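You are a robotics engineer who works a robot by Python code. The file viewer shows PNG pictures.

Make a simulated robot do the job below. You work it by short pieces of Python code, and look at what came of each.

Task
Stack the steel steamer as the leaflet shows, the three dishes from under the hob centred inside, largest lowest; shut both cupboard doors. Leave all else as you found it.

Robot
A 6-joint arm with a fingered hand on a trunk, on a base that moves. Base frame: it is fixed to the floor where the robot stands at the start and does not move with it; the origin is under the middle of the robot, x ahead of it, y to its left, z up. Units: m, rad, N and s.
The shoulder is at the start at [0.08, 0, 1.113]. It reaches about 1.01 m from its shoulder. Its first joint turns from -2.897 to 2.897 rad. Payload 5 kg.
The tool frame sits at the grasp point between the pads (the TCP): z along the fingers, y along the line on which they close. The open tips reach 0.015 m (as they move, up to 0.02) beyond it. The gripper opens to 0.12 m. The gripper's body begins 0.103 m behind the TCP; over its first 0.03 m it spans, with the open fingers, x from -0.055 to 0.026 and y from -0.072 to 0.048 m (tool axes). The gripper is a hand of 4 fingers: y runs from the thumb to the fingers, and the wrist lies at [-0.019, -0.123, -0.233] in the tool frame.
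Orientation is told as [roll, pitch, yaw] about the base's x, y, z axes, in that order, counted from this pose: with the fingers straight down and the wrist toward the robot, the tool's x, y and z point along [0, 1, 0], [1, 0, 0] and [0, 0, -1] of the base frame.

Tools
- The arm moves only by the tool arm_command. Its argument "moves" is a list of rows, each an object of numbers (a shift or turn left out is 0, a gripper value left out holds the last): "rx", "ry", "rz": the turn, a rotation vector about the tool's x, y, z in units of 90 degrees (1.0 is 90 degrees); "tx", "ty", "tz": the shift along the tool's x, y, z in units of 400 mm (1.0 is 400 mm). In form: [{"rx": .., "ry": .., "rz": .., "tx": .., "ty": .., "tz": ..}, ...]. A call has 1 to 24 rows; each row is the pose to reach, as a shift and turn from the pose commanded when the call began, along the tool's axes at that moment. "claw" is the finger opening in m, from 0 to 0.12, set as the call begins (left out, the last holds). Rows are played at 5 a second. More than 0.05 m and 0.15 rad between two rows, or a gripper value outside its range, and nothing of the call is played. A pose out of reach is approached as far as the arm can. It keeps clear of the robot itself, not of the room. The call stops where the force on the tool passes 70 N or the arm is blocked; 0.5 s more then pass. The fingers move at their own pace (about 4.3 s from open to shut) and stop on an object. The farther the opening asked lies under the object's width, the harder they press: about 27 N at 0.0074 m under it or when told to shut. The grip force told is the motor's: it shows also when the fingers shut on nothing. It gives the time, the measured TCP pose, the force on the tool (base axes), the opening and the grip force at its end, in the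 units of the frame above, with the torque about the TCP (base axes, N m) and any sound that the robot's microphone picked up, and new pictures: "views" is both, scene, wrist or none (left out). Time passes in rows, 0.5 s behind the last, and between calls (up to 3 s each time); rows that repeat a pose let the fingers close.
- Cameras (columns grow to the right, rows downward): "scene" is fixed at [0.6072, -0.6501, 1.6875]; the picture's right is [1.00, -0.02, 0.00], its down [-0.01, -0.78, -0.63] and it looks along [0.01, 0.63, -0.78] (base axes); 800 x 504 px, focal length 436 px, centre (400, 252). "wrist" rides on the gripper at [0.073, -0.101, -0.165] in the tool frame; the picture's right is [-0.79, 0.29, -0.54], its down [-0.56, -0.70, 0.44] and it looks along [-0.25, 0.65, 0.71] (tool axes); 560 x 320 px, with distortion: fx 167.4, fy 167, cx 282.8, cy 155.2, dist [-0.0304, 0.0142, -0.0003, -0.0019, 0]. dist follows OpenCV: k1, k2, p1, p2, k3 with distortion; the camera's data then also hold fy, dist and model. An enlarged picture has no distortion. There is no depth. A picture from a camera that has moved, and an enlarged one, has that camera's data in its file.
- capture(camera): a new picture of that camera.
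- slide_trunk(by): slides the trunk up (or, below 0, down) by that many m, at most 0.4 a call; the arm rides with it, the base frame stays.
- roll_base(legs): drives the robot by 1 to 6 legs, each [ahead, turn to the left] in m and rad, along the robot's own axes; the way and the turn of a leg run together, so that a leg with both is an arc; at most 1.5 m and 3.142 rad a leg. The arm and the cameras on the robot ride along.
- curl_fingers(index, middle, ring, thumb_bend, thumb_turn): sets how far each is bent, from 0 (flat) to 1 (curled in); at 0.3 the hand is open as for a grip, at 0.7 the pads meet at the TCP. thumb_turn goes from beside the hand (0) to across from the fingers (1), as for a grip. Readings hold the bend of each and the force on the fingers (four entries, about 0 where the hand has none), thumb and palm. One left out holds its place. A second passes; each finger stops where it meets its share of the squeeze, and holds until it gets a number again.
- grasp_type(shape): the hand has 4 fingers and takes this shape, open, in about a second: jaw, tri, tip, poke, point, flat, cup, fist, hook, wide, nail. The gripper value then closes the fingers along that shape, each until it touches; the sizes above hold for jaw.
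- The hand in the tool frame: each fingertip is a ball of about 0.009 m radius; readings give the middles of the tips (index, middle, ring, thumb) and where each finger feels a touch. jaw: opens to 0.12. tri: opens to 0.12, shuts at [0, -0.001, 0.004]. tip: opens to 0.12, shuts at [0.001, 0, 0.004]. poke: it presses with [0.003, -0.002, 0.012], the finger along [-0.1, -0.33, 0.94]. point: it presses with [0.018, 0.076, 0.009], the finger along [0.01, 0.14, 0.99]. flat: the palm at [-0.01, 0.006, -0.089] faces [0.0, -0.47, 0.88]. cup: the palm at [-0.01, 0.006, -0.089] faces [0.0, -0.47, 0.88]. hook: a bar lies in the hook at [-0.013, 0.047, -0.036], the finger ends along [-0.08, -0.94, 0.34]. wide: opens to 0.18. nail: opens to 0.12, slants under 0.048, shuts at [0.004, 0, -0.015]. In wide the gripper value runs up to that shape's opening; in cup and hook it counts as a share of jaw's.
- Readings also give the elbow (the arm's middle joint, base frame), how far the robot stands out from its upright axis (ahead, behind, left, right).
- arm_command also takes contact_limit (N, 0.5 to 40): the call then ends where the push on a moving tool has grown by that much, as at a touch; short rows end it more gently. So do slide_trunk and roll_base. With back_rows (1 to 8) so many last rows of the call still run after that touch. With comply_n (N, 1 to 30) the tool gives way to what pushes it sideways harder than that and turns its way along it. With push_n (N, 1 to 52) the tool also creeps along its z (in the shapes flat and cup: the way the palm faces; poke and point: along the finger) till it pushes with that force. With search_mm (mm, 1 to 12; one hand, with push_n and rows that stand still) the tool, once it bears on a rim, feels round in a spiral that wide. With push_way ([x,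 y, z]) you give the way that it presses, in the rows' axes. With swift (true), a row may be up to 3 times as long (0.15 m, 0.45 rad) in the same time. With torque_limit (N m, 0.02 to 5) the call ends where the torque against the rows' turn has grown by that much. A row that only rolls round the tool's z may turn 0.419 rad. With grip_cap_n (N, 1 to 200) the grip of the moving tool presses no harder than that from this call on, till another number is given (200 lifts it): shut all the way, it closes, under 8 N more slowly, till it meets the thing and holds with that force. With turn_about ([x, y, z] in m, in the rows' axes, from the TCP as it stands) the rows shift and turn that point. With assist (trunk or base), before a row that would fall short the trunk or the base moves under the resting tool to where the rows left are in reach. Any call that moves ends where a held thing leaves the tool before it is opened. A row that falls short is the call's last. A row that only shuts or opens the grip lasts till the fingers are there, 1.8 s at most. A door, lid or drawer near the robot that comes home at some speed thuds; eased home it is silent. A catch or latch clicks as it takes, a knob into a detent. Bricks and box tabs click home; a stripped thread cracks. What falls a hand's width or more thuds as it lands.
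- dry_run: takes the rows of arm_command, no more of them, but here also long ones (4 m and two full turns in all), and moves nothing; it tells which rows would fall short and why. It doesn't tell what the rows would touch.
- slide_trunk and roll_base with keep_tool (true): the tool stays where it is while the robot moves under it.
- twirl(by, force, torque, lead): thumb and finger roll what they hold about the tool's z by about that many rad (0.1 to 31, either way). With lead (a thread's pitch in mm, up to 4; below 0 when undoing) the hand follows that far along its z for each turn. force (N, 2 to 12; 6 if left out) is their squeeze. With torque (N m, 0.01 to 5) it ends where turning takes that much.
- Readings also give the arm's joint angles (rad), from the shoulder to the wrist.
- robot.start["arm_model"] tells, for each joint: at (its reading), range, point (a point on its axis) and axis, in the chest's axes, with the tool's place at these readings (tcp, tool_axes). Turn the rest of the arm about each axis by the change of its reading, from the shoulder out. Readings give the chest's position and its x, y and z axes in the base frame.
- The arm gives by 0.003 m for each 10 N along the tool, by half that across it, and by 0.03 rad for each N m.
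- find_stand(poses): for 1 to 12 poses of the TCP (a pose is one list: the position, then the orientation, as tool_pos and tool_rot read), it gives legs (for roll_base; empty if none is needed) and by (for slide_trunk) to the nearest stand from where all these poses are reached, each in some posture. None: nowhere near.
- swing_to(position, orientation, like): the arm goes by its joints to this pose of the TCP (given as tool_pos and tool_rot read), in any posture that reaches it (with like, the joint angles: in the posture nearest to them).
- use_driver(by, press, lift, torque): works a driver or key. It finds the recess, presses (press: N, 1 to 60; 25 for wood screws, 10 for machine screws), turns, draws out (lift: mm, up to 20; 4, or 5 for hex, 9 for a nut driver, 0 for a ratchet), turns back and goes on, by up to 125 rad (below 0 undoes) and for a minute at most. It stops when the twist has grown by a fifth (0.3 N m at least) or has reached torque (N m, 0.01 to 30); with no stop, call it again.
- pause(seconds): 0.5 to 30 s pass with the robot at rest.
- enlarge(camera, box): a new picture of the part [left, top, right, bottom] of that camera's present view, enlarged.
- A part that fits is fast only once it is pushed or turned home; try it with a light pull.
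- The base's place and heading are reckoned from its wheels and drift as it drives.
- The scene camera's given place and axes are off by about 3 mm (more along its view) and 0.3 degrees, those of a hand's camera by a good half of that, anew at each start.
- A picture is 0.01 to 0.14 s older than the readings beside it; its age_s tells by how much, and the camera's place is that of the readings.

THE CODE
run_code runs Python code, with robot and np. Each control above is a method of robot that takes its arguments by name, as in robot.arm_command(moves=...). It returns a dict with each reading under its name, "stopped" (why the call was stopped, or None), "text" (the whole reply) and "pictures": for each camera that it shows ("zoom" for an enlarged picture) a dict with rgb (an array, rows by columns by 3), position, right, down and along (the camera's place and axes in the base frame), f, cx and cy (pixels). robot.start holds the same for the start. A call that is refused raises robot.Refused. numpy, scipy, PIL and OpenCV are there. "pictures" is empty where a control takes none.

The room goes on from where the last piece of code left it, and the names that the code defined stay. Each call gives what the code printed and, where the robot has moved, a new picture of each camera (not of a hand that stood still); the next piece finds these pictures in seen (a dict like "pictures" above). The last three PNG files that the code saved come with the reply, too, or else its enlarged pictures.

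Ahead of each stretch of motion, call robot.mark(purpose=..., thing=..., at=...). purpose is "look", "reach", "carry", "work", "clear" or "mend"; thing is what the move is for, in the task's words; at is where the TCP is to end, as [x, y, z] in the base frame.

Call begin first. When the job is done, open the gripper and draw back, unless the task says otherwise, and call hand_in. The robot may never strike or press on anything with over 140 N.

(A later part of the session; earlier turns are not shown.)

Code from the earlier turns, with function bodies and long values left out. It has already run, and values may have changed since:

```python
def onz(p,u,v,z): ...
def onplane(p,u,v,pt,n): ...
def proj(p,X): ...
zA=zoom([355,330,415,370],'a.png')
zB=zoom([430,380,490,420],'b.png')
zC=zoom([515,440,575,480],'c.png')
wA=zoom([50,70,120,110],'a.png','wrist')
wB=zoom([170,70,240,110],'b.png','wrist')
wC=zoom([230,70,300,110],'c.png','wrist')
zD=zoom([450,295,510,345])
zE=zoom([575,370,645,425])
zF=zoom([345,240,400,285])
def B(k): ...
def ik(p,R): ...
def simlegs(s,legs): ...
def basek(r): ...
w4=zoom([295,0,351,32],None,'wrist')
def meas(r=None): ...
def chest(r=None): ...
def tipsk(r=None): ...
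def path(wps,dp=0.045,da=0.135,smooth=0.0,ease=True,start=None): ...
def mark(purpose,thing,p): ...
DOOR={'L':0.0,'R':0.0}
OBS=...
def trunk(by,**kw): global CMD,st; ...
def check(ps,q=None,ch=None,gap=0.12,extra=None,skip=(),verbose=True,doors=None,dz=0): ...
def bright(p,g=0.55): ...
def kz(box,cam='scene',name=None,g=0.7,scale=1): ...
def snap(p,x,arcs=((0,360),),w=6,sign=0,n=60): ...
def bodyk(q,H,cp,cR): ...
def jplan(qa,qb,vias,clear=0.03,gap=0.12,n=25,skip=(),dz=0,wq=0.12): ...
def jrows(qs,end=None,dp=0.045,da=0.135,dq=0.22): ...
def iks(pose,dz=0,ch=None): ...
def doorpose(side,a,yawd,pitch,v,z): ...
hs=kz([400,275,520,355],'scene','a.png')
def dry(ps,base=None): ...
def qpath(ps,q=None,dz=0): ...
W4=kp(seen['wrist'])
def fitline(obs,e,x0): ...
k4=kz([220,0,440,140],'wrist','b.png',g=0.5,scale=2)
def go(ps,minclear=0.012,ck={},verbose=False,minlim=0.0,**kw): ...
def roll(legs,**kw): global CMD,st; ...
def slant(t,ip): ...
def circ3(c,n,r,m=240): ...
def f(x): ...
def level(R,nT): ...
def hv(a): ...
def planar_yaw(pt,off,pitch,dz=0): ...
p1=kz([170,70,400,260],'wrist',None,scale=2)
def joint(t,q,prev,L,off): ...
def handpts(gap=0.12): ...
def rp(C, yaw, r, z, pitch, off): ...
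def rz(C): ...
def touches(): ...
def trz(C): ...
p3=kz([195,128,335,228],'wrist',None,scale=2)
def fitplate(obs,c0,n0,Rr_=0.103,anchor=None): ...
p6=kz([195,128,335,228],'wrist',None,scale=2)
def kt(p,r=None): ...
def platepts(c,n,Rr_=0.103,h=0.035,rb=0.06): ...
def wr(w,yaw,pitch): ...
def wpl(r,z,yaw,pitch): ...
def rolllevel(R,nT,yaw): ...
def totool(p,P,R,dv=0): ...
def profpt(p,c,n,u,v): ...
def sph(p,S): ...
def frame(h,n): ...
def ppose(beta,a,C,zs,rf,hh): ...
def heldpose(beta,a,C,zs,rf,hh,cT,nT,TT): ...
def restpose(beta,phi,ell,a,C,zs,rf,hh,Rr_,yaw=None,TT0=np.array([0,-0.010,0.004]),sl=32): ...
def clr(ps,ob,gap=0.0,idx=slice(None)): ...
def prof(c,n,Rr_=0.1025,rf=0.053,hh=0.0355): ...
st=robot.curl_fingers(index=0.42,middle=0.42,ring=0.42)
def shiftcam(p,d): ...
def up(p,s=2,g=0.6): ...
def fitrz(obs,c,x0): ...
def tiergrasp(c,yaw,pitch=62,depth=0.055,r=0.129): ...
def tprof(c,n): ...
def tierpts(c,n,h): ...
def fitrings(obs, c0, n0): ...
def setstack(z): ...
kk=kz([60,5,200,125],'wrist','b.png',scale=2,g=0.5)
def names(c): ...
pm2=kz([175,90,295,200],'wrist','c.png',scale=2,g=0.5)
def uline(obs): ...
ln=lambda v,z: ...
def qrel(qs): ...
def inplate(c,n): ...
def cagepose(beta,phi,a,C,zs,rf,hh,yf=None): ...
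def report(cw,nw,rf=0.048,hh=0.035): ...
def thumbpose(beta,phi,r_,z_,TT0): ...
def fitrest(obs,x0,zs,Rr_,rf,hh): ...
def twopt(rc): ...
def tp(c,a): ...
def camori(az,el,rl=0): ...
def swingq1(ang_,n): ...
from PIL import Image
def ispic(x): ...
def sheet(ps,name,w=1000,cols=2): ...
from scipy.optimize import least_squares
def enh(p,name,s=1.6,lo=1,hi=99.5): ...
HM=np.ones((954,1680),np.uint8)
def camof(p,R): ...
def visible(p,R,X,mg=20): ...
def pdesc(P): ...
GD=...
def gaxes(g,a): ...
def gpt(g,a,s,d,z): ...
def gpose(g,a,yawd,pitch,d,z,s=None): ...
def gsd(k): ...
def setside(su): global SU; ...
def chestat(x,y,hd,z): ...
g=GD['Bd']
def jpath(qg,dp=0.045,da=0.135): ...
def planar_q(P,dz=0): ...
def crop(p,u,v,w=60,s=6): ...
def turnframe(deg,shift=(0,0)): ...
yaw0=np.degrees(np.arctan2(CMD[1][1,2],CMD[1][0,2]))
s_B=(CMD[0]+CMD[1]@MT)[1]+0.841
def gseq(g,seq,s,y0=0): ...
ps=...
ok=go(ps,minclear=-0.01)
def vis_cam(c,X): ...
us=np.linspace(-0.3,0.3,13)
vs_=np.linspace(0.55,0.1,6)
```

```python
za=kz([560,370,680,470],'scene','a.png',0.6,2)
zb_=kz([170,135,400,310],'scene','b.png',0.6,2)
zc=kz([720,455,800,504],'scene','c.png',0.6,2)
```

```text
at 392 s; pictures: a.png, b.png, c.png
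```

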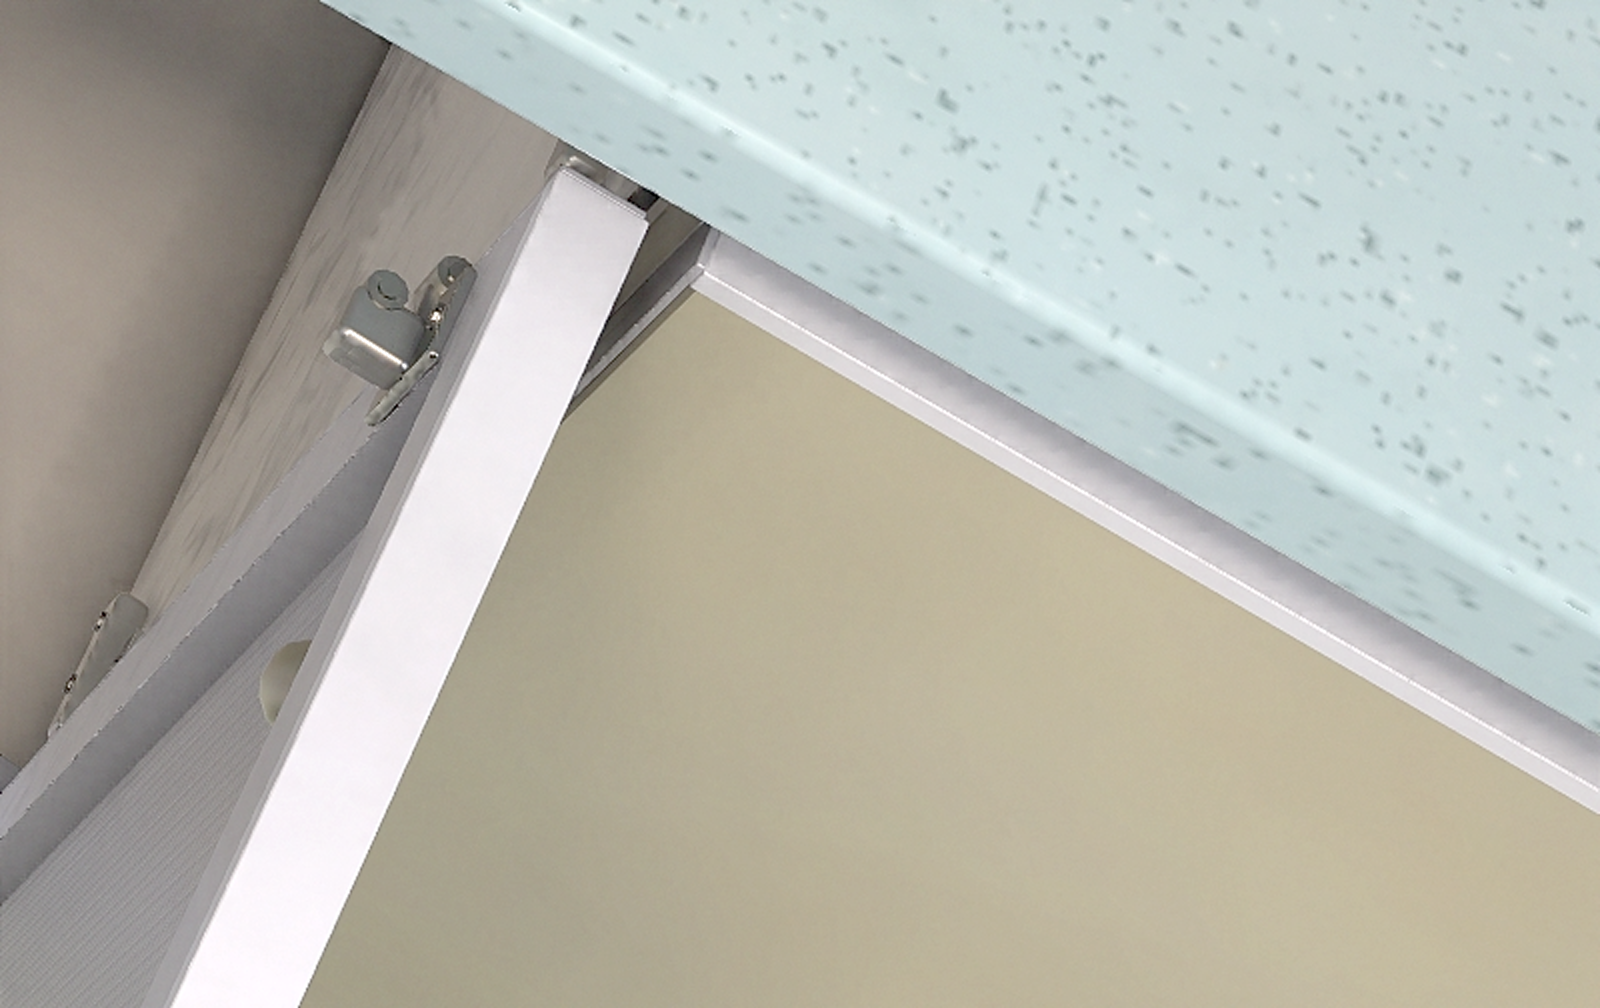

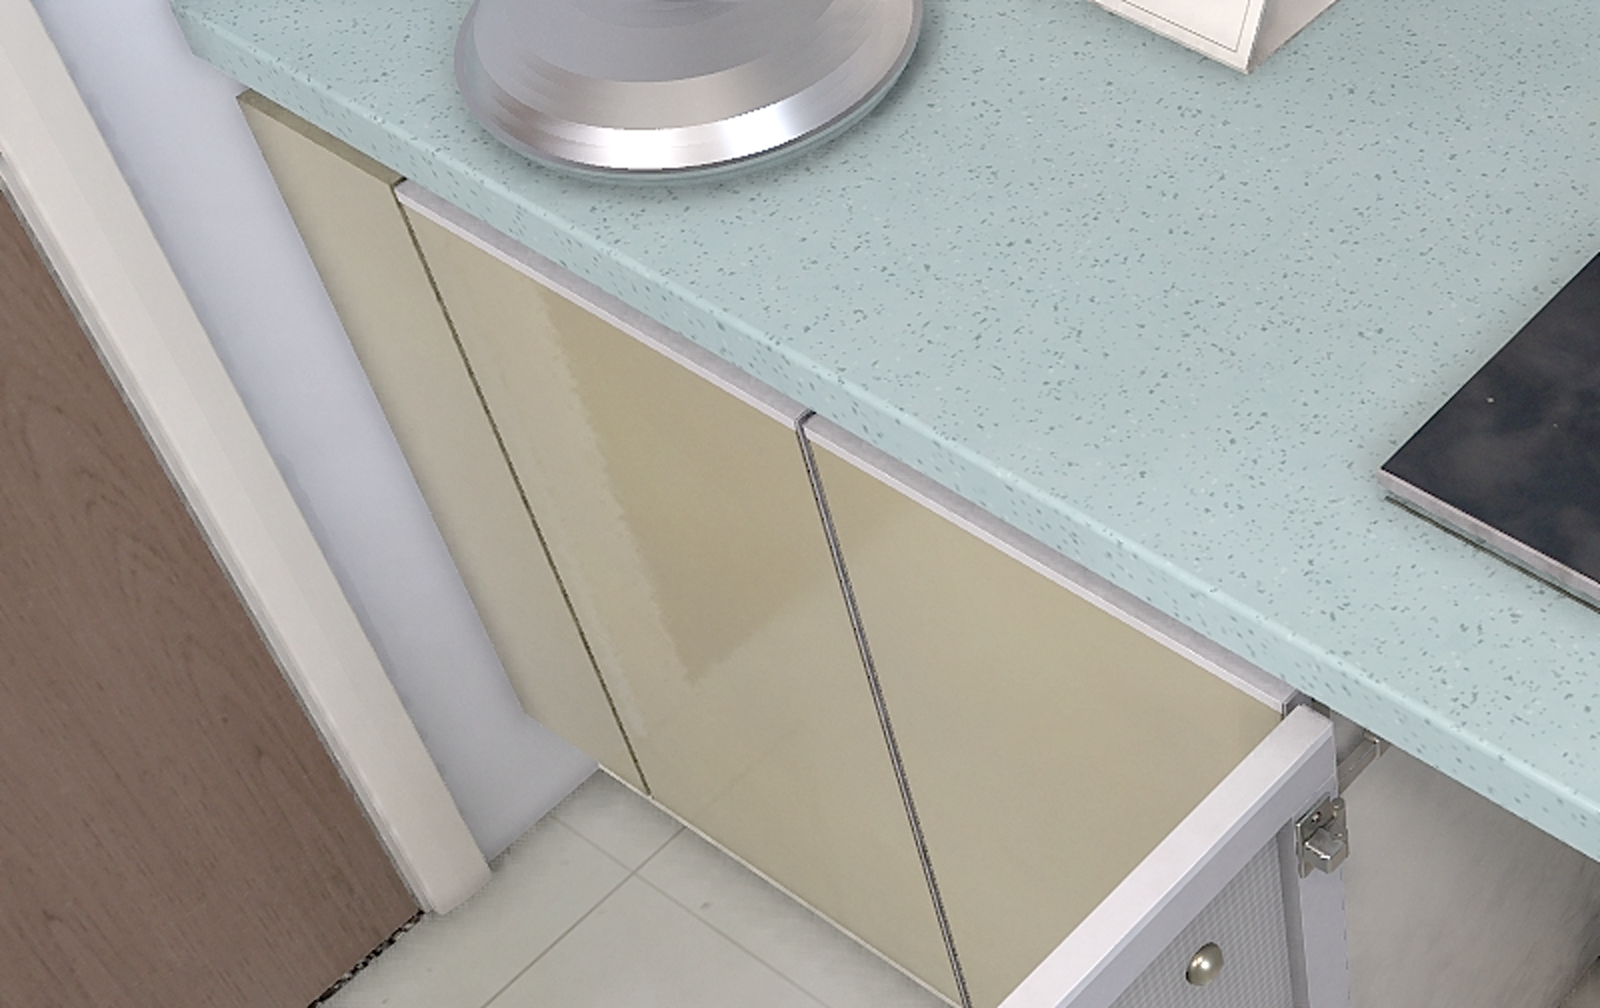

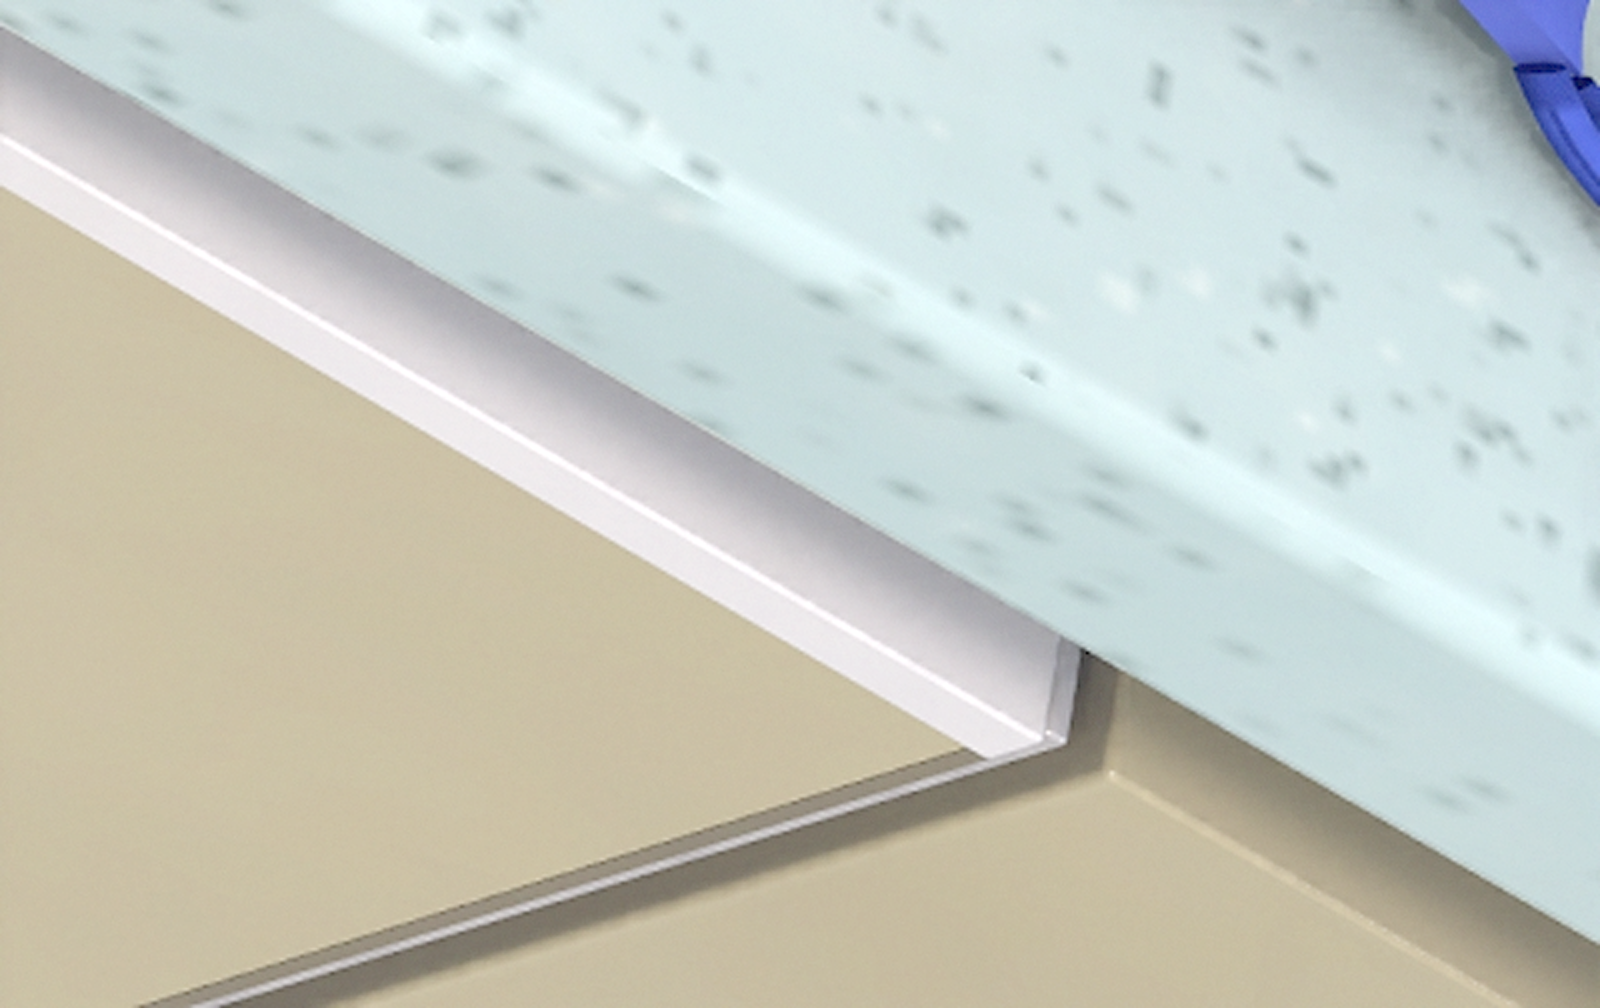

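```python
print(st['stands out'],basek(st),st['joint angles'])
print('right door top corners',onz(za,703,268,0.721),onz(zc,1065,741,0.721),'filler',onz(zc,1112,773,0.721),'hob door end',onz(za,648,220,0.721),onz(za,565,170,0.721))
print('left doors',onz(zb_,397,190,0.721),onz(zb_,800,421,0.721),onz(zb_,1284,705,0.721))
Image.fromarray(bright(dict(hs),1)['rgb']).resize((1600,1008)).save('a.png')
sheet([zA,zB,zC,zD,zE,zF],'b.png',w=700,cols=3)
sheet([wA,wB,wC,w4],'c.png')
```

```text
[0.925, 0.296, 0.338, 0.338] [ 0.0043 -0.5994 -0.0085] [-0.019, 0.475, 0.0, 1.456, 0.3, 0.017, -0.321]
right door top corners [0.3469 0.0008 0.721 ] [0.6721 0.0012 0.721 ] filler [0.6762 0.0007 0.721 ] hob door end [0.3332 0.0045 0.721 ] [0.3139 0.0049 0.721 ]
left doors [-1.0077  0.0001  0.721 ] [-0.6773  0.0014  0.721 ] [-0.3429 -0.0006  0.721 ]
at 392 s; pictures: a.png, c.png
```

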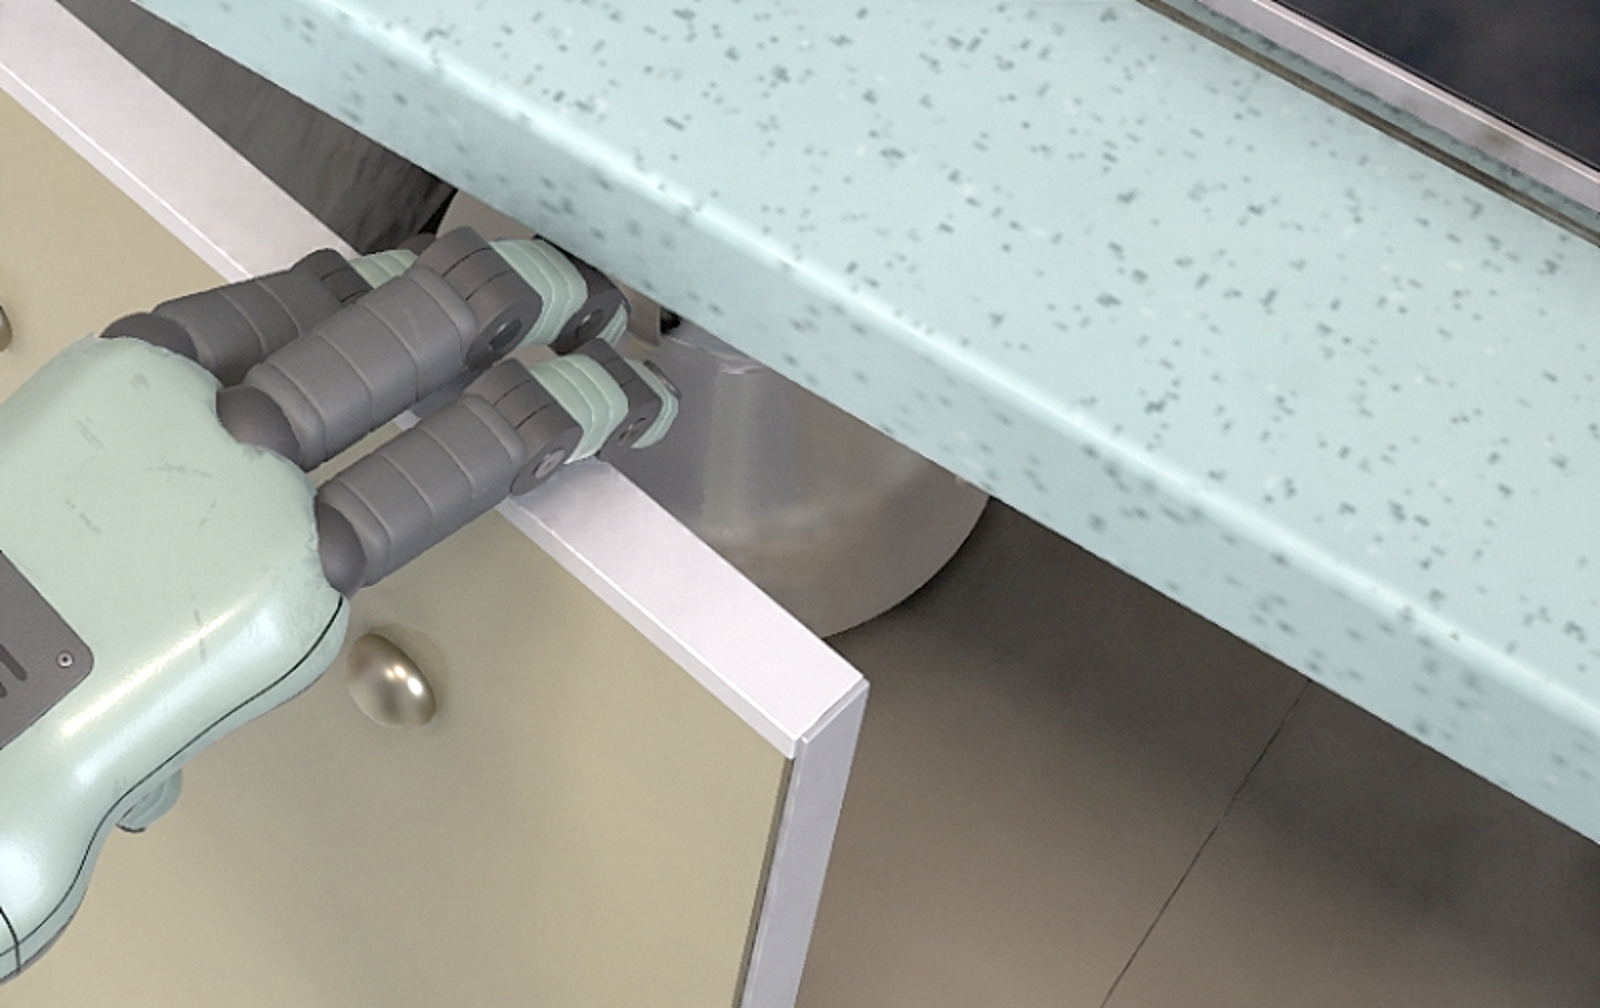

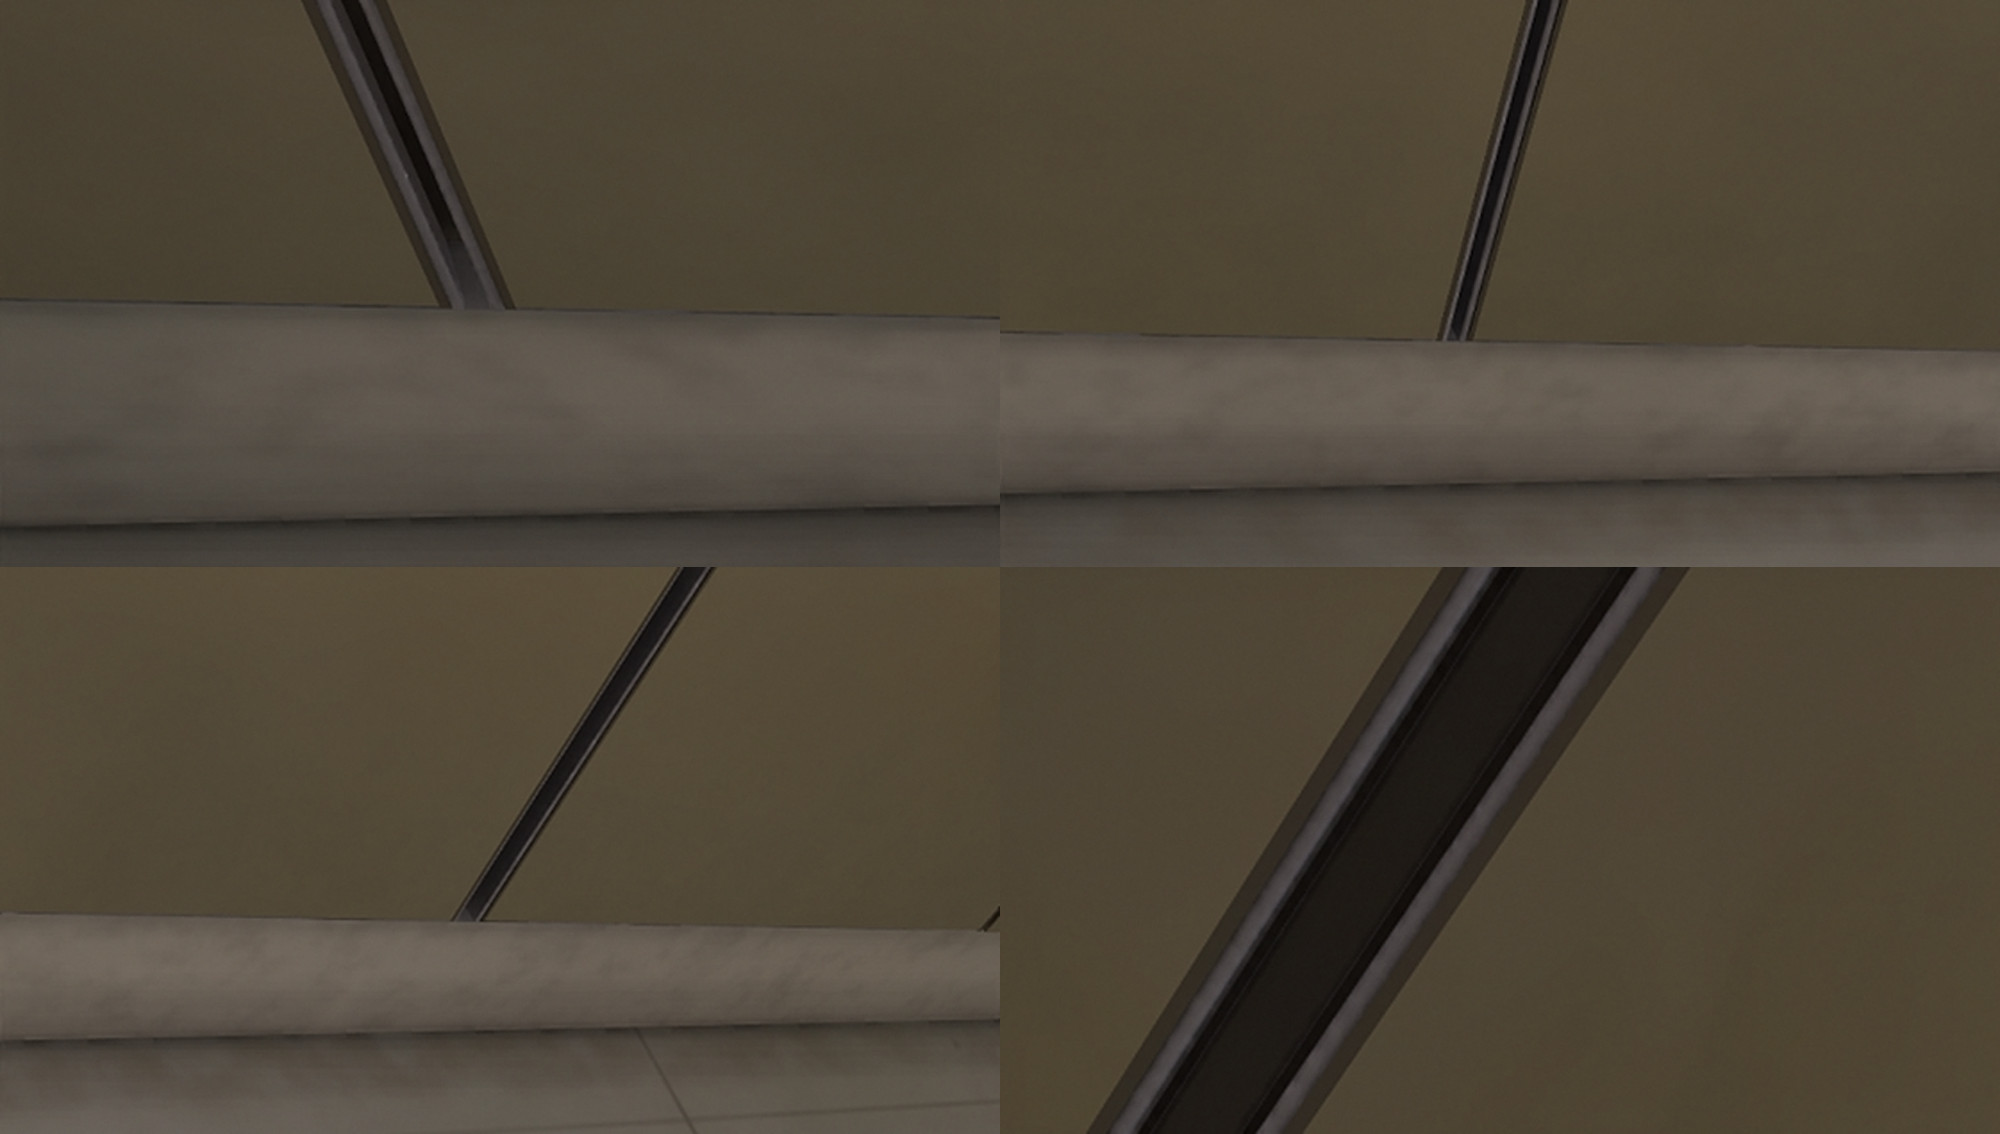

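```python
GD['Rl']=dict(H=np.array([0.347,0.0,0]),n=90,sg=-1,L=0.325);DOOR['Rl']=0
GD['Rr']=dict(H=np.array([0.672,0.0,0]),n=90,sg=1,L=0.325);DOOR['Rr']=0
def basepath(s,legs,n=12):
    out=[np.array(s)]
    for l,t in legs:
        for i in range(n): out.append(simlegs(out[-1],[(l/n,t/n)]))
    return np.array(out)
def baseclear(P):
    X=np.c_[P[:,:2],np.full(len(P),0.15)]
    return {k:round(float(OBS[k](X).min()),3) for k in('doorL','doorR','cabL','cabR','sbody','doorBd','table','lwall')}
b=basek(st)
sol=least_squares(lambda x:simlegs(b,[(0,x[0]),(x[1],x[2])])-[0.45,-0.705,0],[-0.4,0.45,0.4]).x
legs=[(0,sol[0]),(sol[1],sol[2])];BP=basepath(b,legs);print(legs,baseclear(BP))
mark('reach','door beside the hob cupboard (search for the third dish)',[0.52,-0.10,0.67])
CMD=meas()
trunk(0.32)
CMD=meas()
cp,cR=chest()
qg=planar_q(wpl(0.33,0.93,0,14));qg=min(ik(cR.T@(wpl(0.33,0.93,89.5,14)[0]-cp),cR.T@wpl(0.33,0.93,89.5,14)[1]),key=lambda s:abs(s[0]+1.57)+abs(s[4]));print(qg)
ps=jpath(qg);o=check(ps)
```

```text
[(0, np.float64(-0.45684560375486505)), (np.float64(0.46216599853679136), np.float64(0.46531086439680025))] {'doorL': 0.428, 'doorR': 0.359, 'cabL': 0.684, 'cabR': 0.679, 'sbody': 0.565, 'doorBd': 0.564, 'table': 0.886, 'lwall': 1.154}
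t 397.0 stop: None | p [ 0.8927 -0.5734  0.9918] err mm [ 0.6  2.3 -0.8] deg [ 0.03 -0.06 -0.06] F [ 0.6 -0.3  0.3] T [ 0.01 -0.01 -0.03] gap 0.1135 grip 0.1 ff [0.0, 0.0, 0.0, 0.0, 0.1, 0.0] q [-0.021, 0.473, 0.0, 1.454, 0.459, 0.019, -0.48] chest z 1.1998
[-1.5766 -0.0574  0.      2.1598 -0.0136 -0.1303  0.0127]
0 [ 0.888 -0.55   0.991] [-0.05  0.46  1.47  0.3   0.02 -0.32] lim 0.74 step 0.16 side 0.110 doorR 0.229
1 [ 0.877 -0.508  0.989] [-0.1   0.44  1.49  0.23  0.01 -0.25] lim 0.72 step 0.07 side 0.120 doorR 0.218
2 [ 0.864 -0.466  0.988] [-0.15  0.43  1.52  0.1   0.01 -0.11] lim 0.71 step 0.14 side 0.132 doorR 0.208
3 [ 0.849 -0.425  0.987] [-0.21  0.41  1.54 -0.31  0.    0.29] lim 0.69 step 0.41 side 0.147 doorR 0.197
4 [ 0.832 -0.385  0.985] [-0.26  0.39  1.56 -1.84  0.    1.83] lim 0.67 step 1.53 side 0.163 doorR 0.181
5 [ 0.812 -0.347  0.984] [-0.32  0.37  1.59 -2.43  0.01  2.41] lim 0.44 step 0.58 doorR 0.165 side 0.182
6 [ 0.79  -0.309  0.983] [-0.37  0.35  1.61 -2.58  0.01  2.57] lim 0.28 step 0.16 doorR 0.151 side 0.202
7 [ 0.765 -0.273  0.982] [-0.43  0.33  1.64 -2.66  0.02  2.65] lim 0.20 step 0.08 doorR 0.139 side 0.225
8 [ 0.739 -0.238  0.981] [-0.48  0.31  1.66 -2.71  0.02  2.7 ] lim 0.15 step 0.06 doorR 0.128 top 0.243
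9 [ 0.71  -0.205  0.981] [-0.54  0.29  1.69 -2.75  0.03  2.74] lim 0.11 step 0.06 doorR 0.117 top 0.214
10 [ 0.68  -0.174  0.98 ] [-0.6   0.27  1.72 -2.79  0.03  2.77] lim 0.07 step 0.06 doorR 0.108 top 0.187
11 [ 0.647 -0.145  0.979] [-0.66  0.25  1.74 -2.82  0.04  2.8 ] lim 0.05 step 0.06 doorR 0.101 top 0.163
12 [ 0.613 -0.118  0.979] [-0.72  0.23  1.77 -2.84  0.04  2.83] lim 0.02 step 0.06 doorR 0.095 top 0.142
13 [ 0.577 -0.093  0.979] [-0.77  0.21  1.8  -2.87  0.05  2.86] lim -0.01 step 0.06 doorR 0.093 top 0.124
14 [ 0.54  -0.071  0.979] [-0.84  0.19  1.82 -2.89  0.06  2.88] lim -0.03 step 0.06 doorR 0.091 top 0.111
15 [ 0.501 -0.051  0.979] [-0.9   0.17  1.85 -2.92  0.06  2.91] lim -0.05 step 0.06 doorR 0.093 top 0.101
16 [ 0.461 -0.033  0.979] [-0.96  0.15  1.88 -2.94  0.07  2.93] lim -0.08 step 0.06 top 0.096 doorR 0.098
17 [ 0.42  -0.019  0.979] [-1.02  0.13  1.91 -2.96  0.07  2.95] lim -0.10 step 0.06 top 0.093 doorR 0.106
18 [ 0.378 -0.007  0.98 ] [-1.09  0.11  1.94 -2.99  0.08  2.98] lim -0.12 step 0.06 top 0.092 doorR 0.117
19 [0.335 0.002 0.981] [-1.15  0.08  1.97 -3.01  0.09  3.  ] lim -0.15 step 0.06 top 0.093 doorR 0.129
20 [0.292 0.008 0.982] [-1.22  0.06  2.   -3.03  0.09  3.03] lim -0.17 step 0.07 top 0.094 pot 0.115
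21 [0.249 0.01  0.983] [-1.28  0.04  2.03 -3.06  0.1   3.05] lim -0.19 step 0.07 top 0.095 pot 0.105
22 [0.205 0.01  0.985] [-1.35  0.02  2.06 -3.08  0.1   3.07] lim -0.22 step 0.07 top 0.097 pot 0.106
23 [0.162 0.006 0.986] [-1.42 -0.01  2.09 -3.1   0.11  3.1 ] lim -0.24 step 0.07 top 0.099 pot 0.110
24 [ 0.119 -0.     0.988] [-1.49 -0.03  2.12 -3.13  0.12  3.12] lim -0.26 step 0.07 top 0.101 pot 0.123
25 [ 0.085 -0.008  0.99 ] [-1.55 -0.05  2.15  3.14  0.12 -3.14] lim -0.27 step 6.26 top 0.102 pot 0.139
26 [ 0.068 -0.013  0.991] [-1.58 -0.06  2.16  3.13  0.13 -3.13] lim -0.26 step 0.03 top 0.104 pot 0.149
at 397 s; pictures: scene, wrist
```

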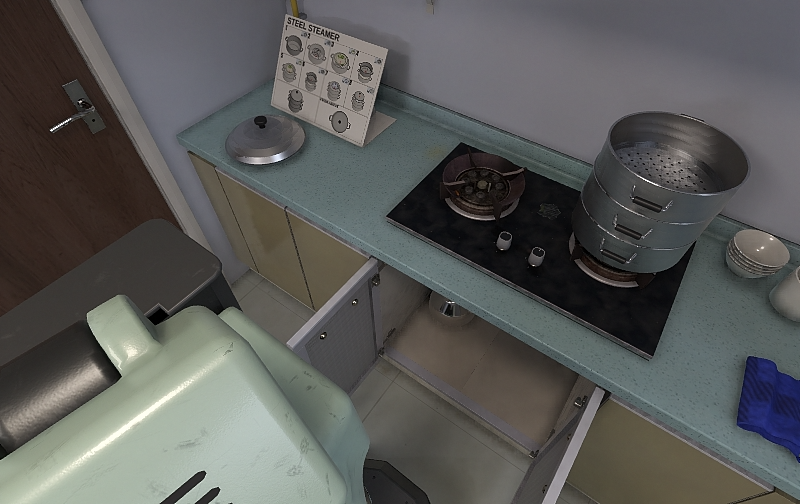

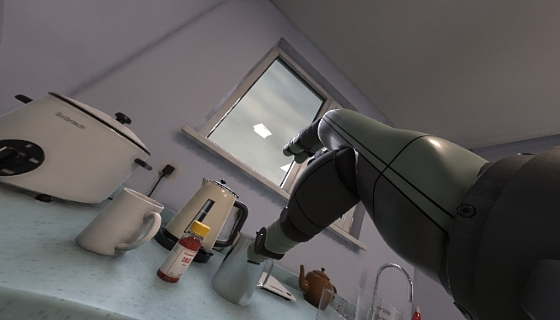

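```python
qg=np.array([-1.57,-0.09,0,2.12,0,0.25,0])
ps=jpath(qg)
go(ps,minlim=0.1)
print(pdesc(CMD))
roll(legs)
```

```text
rows 26 clear 0.085 lim 0.45 step 0.12 every row is in reach
t 402.2 stop: None | p [ 0.5904 -0.1225  1.0003] err mm [ 0.7 -2.4 -1. ] deg [ 0.12  0.13 -0.17] F [0.1 0.3 0.1] T [ 0.   -0.02  0.02] gap 0.1135 grip 0.0 ff [0.0, 0.0, 0.0, 0.0, 0.1, 0.0] q [-0.749, 0.202, 0.0, 1.77, 0.241, 0.131, -0.25] chest z 1.1999
   > joints allow a turn about the tool's z of: [0.0, 0.0]
t 405.3 stop: None | p [ 0.0701 -0.0498  1.0453] err mm [-0.8 -1.8  2.9] deg [ 0.03  0.01 -0.21] F [-0.3  0.5 -0.4] T [0.01 0.01 0.04] gap 0.1135 grip 0.0 ff [0.1, 0.0, 0.0, 0.1, 0.0, 0.0] q [-1.573, -0.093, 0.0, 2.126, 0.01, 0.244, -0.012] chest z 1.1998
   > joints allow a turn about the tool's z of: [0.0, 0.0]
(array([ 0.0709, -0.048 ,  1.0424]), 'yaw 89.2 pitch 93.6', 'x', array([-1.  ,  0.01, -0.  ]))
t 410.1 stop: None | p [ 0.5143 -0.1504  1.0452] err mm [0. 0. 0.] deg [0. 0. 0.] F [0.6 0.2 0.5] T [0.02 0.01 0.  ] gap 0.1135 grip 0.1 ff [0.0, 0.1, 0.0, 0.0, 0.1, 0.0] q [-1.573, -0.091, 0.0, 2.126, 0.0, 0.244, -0.002] chest z 1.1994
base [ 0.4521 -0.6973] 0.03063830835664832
at 410 s; pictures: scene, wrist
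```

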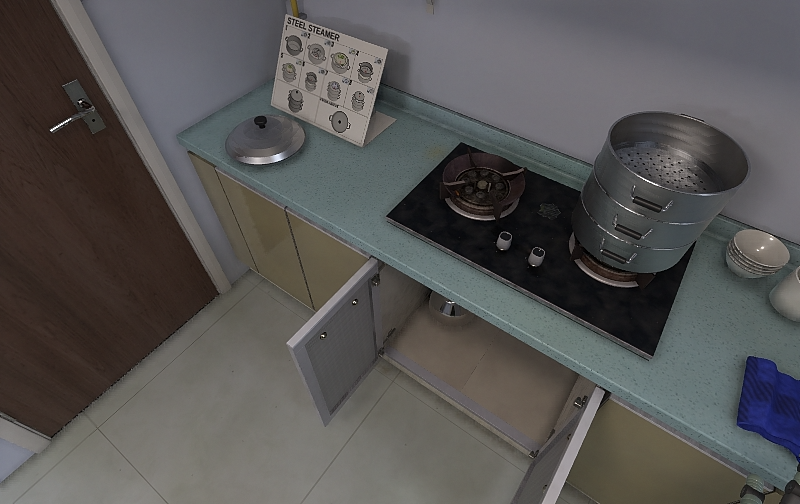

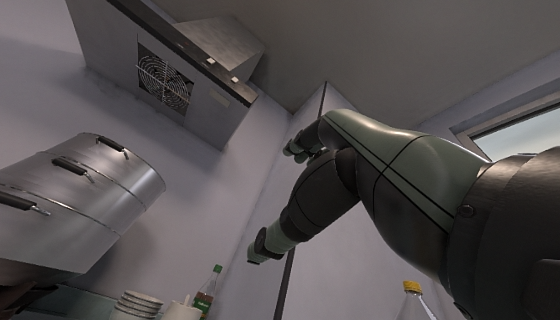

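```python
zz=kz([370,270,600,470],'scene',None,0.6,2);enh(zz,'a.png',1)
zz2=kz([270,250,400,440],'scene','b.png',0.6,2)
vR1=kz([0,0,560,320],'wrist','c.png',0.6,3)
```

```text
at 414 s; pictures: a.png, b.png, c.png
```

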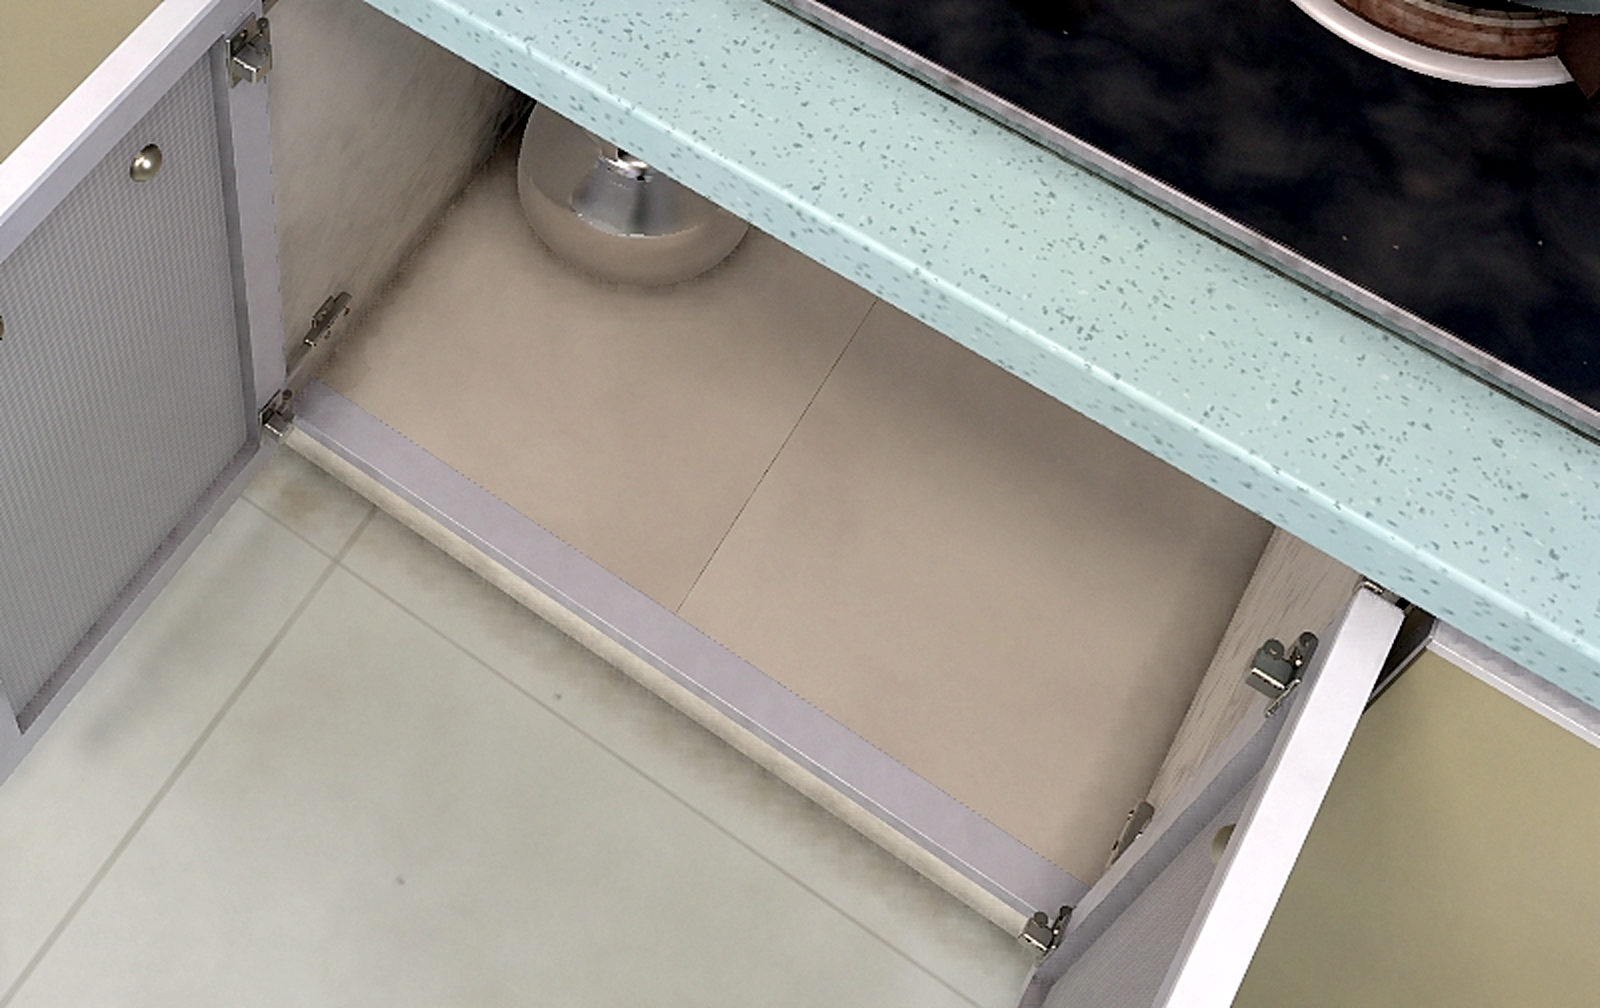

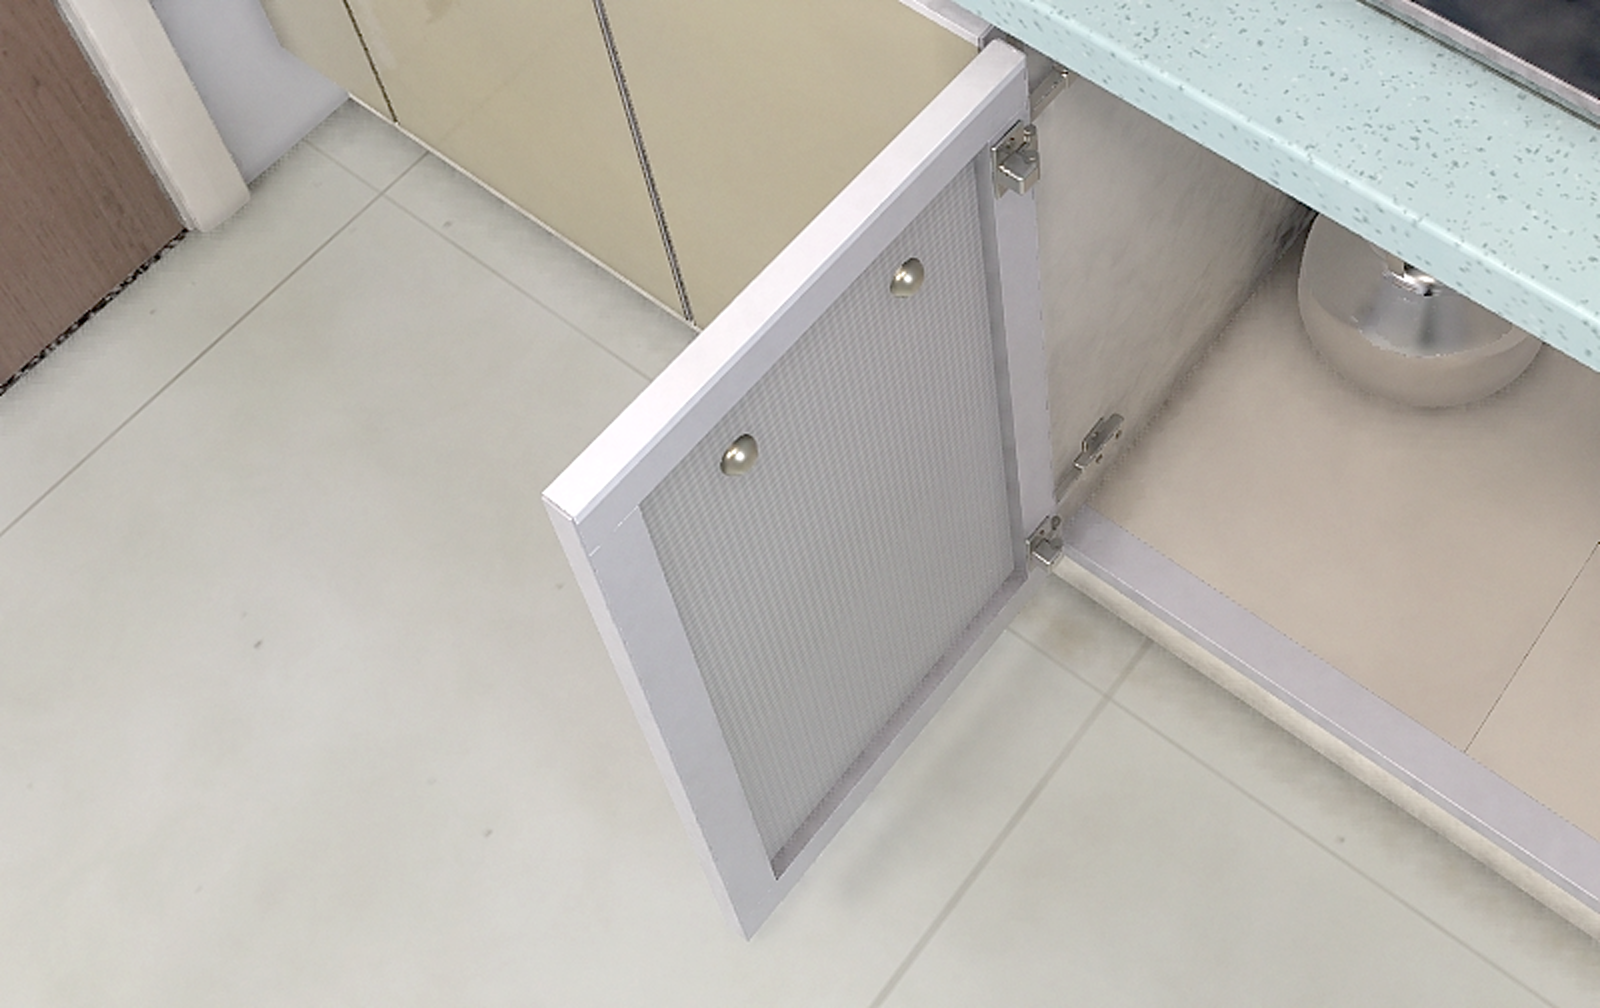

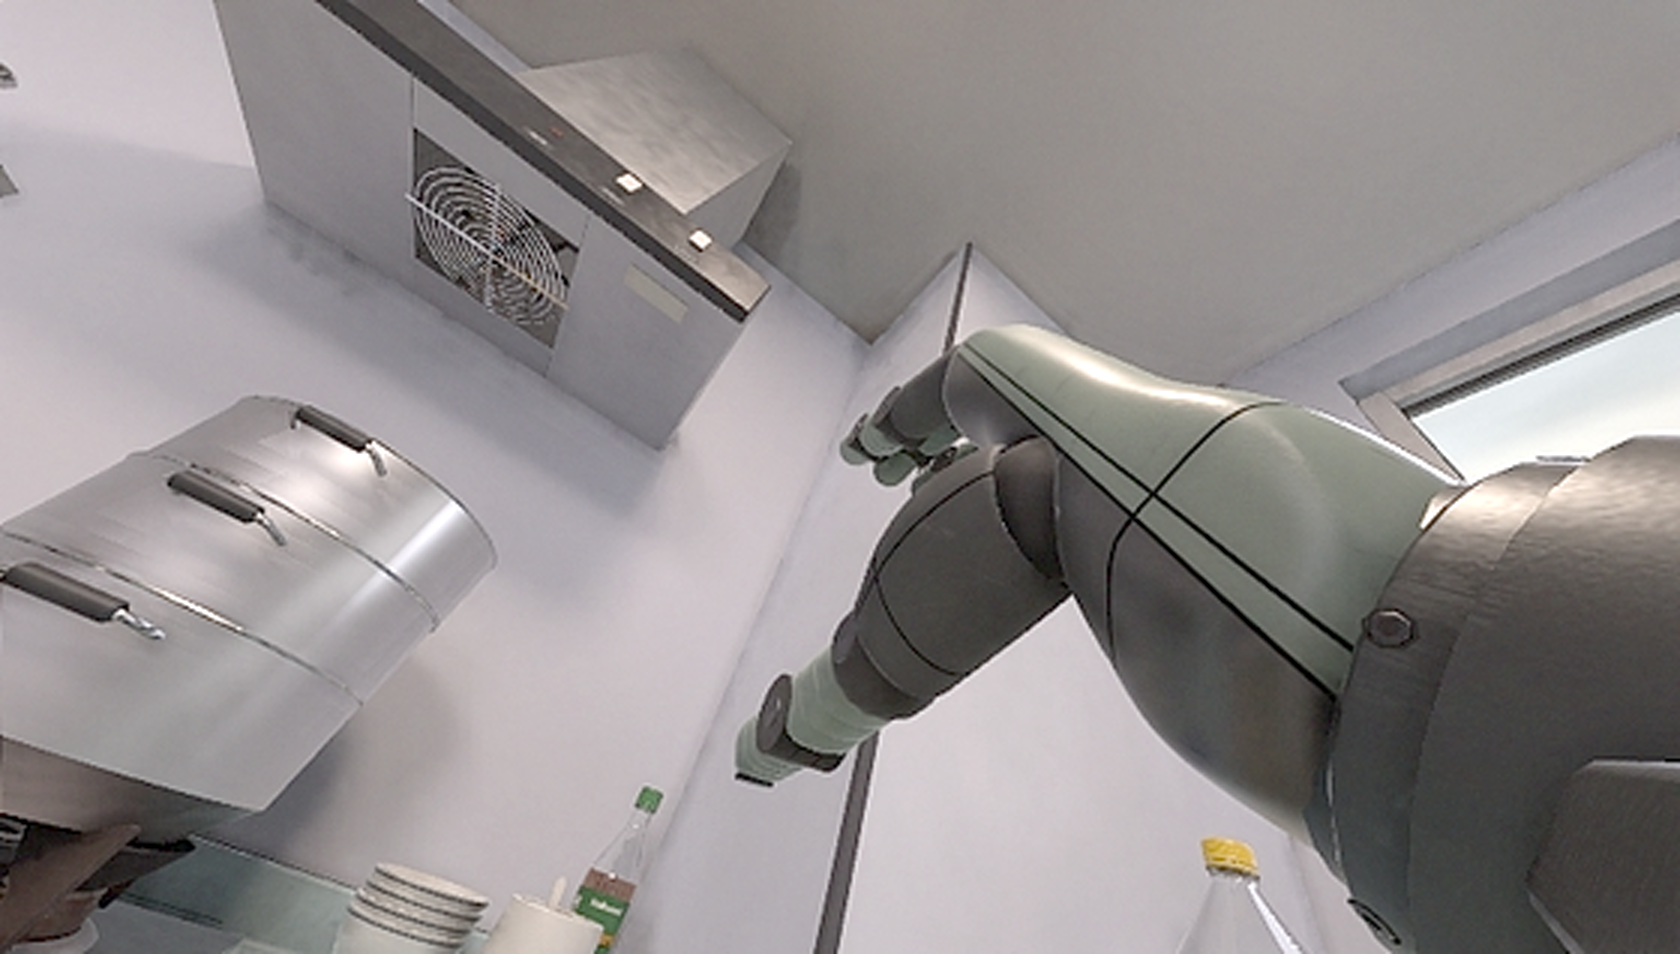

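```python
CMD=meas();cp,cR=chest();sh=(cp+cR@[0.08,0,0])[:2];print(sh)
g=GD['Rl']
pre=gpose(g,0,0,14,-0.075,0.735,s=0.17)
ps=path([pre])
go(ps,minlim=0.03,claw=0.12)
vR2=kz([0,0,560,320],'wrist','a.png',0.6,3)
sR2=kz([600,400,760,504],'scene','b.png',0.6,2)
```

```text
[ 0.5331 -0.6985]
rows 10 clear 0.054 lim 0.48 step 0.15 every row is in reach
t 419.0 stop: None | p [ 0.5021 -0.0964  0.6691] err mm [-0.9  0.2 -0.2] deg [ 0.2  -0.12 -0.17] F [ 0.1 -0.1 -0.1] T [-0.01 -0.02  0.04] gap 0.1135 grip 0.0 ff [0.0, 0.0, 0.1, 0.0, 0.0, 0.0] q [-1.606, 0.056, 0.0, 1.044, 0.045, 0.876, -0.045] chest z 1.1994
   > joints allow a turn about the tool's z of: [2.793, -2.618]
at 420 s; pictures: scene, wrist, a.png, b.png
```

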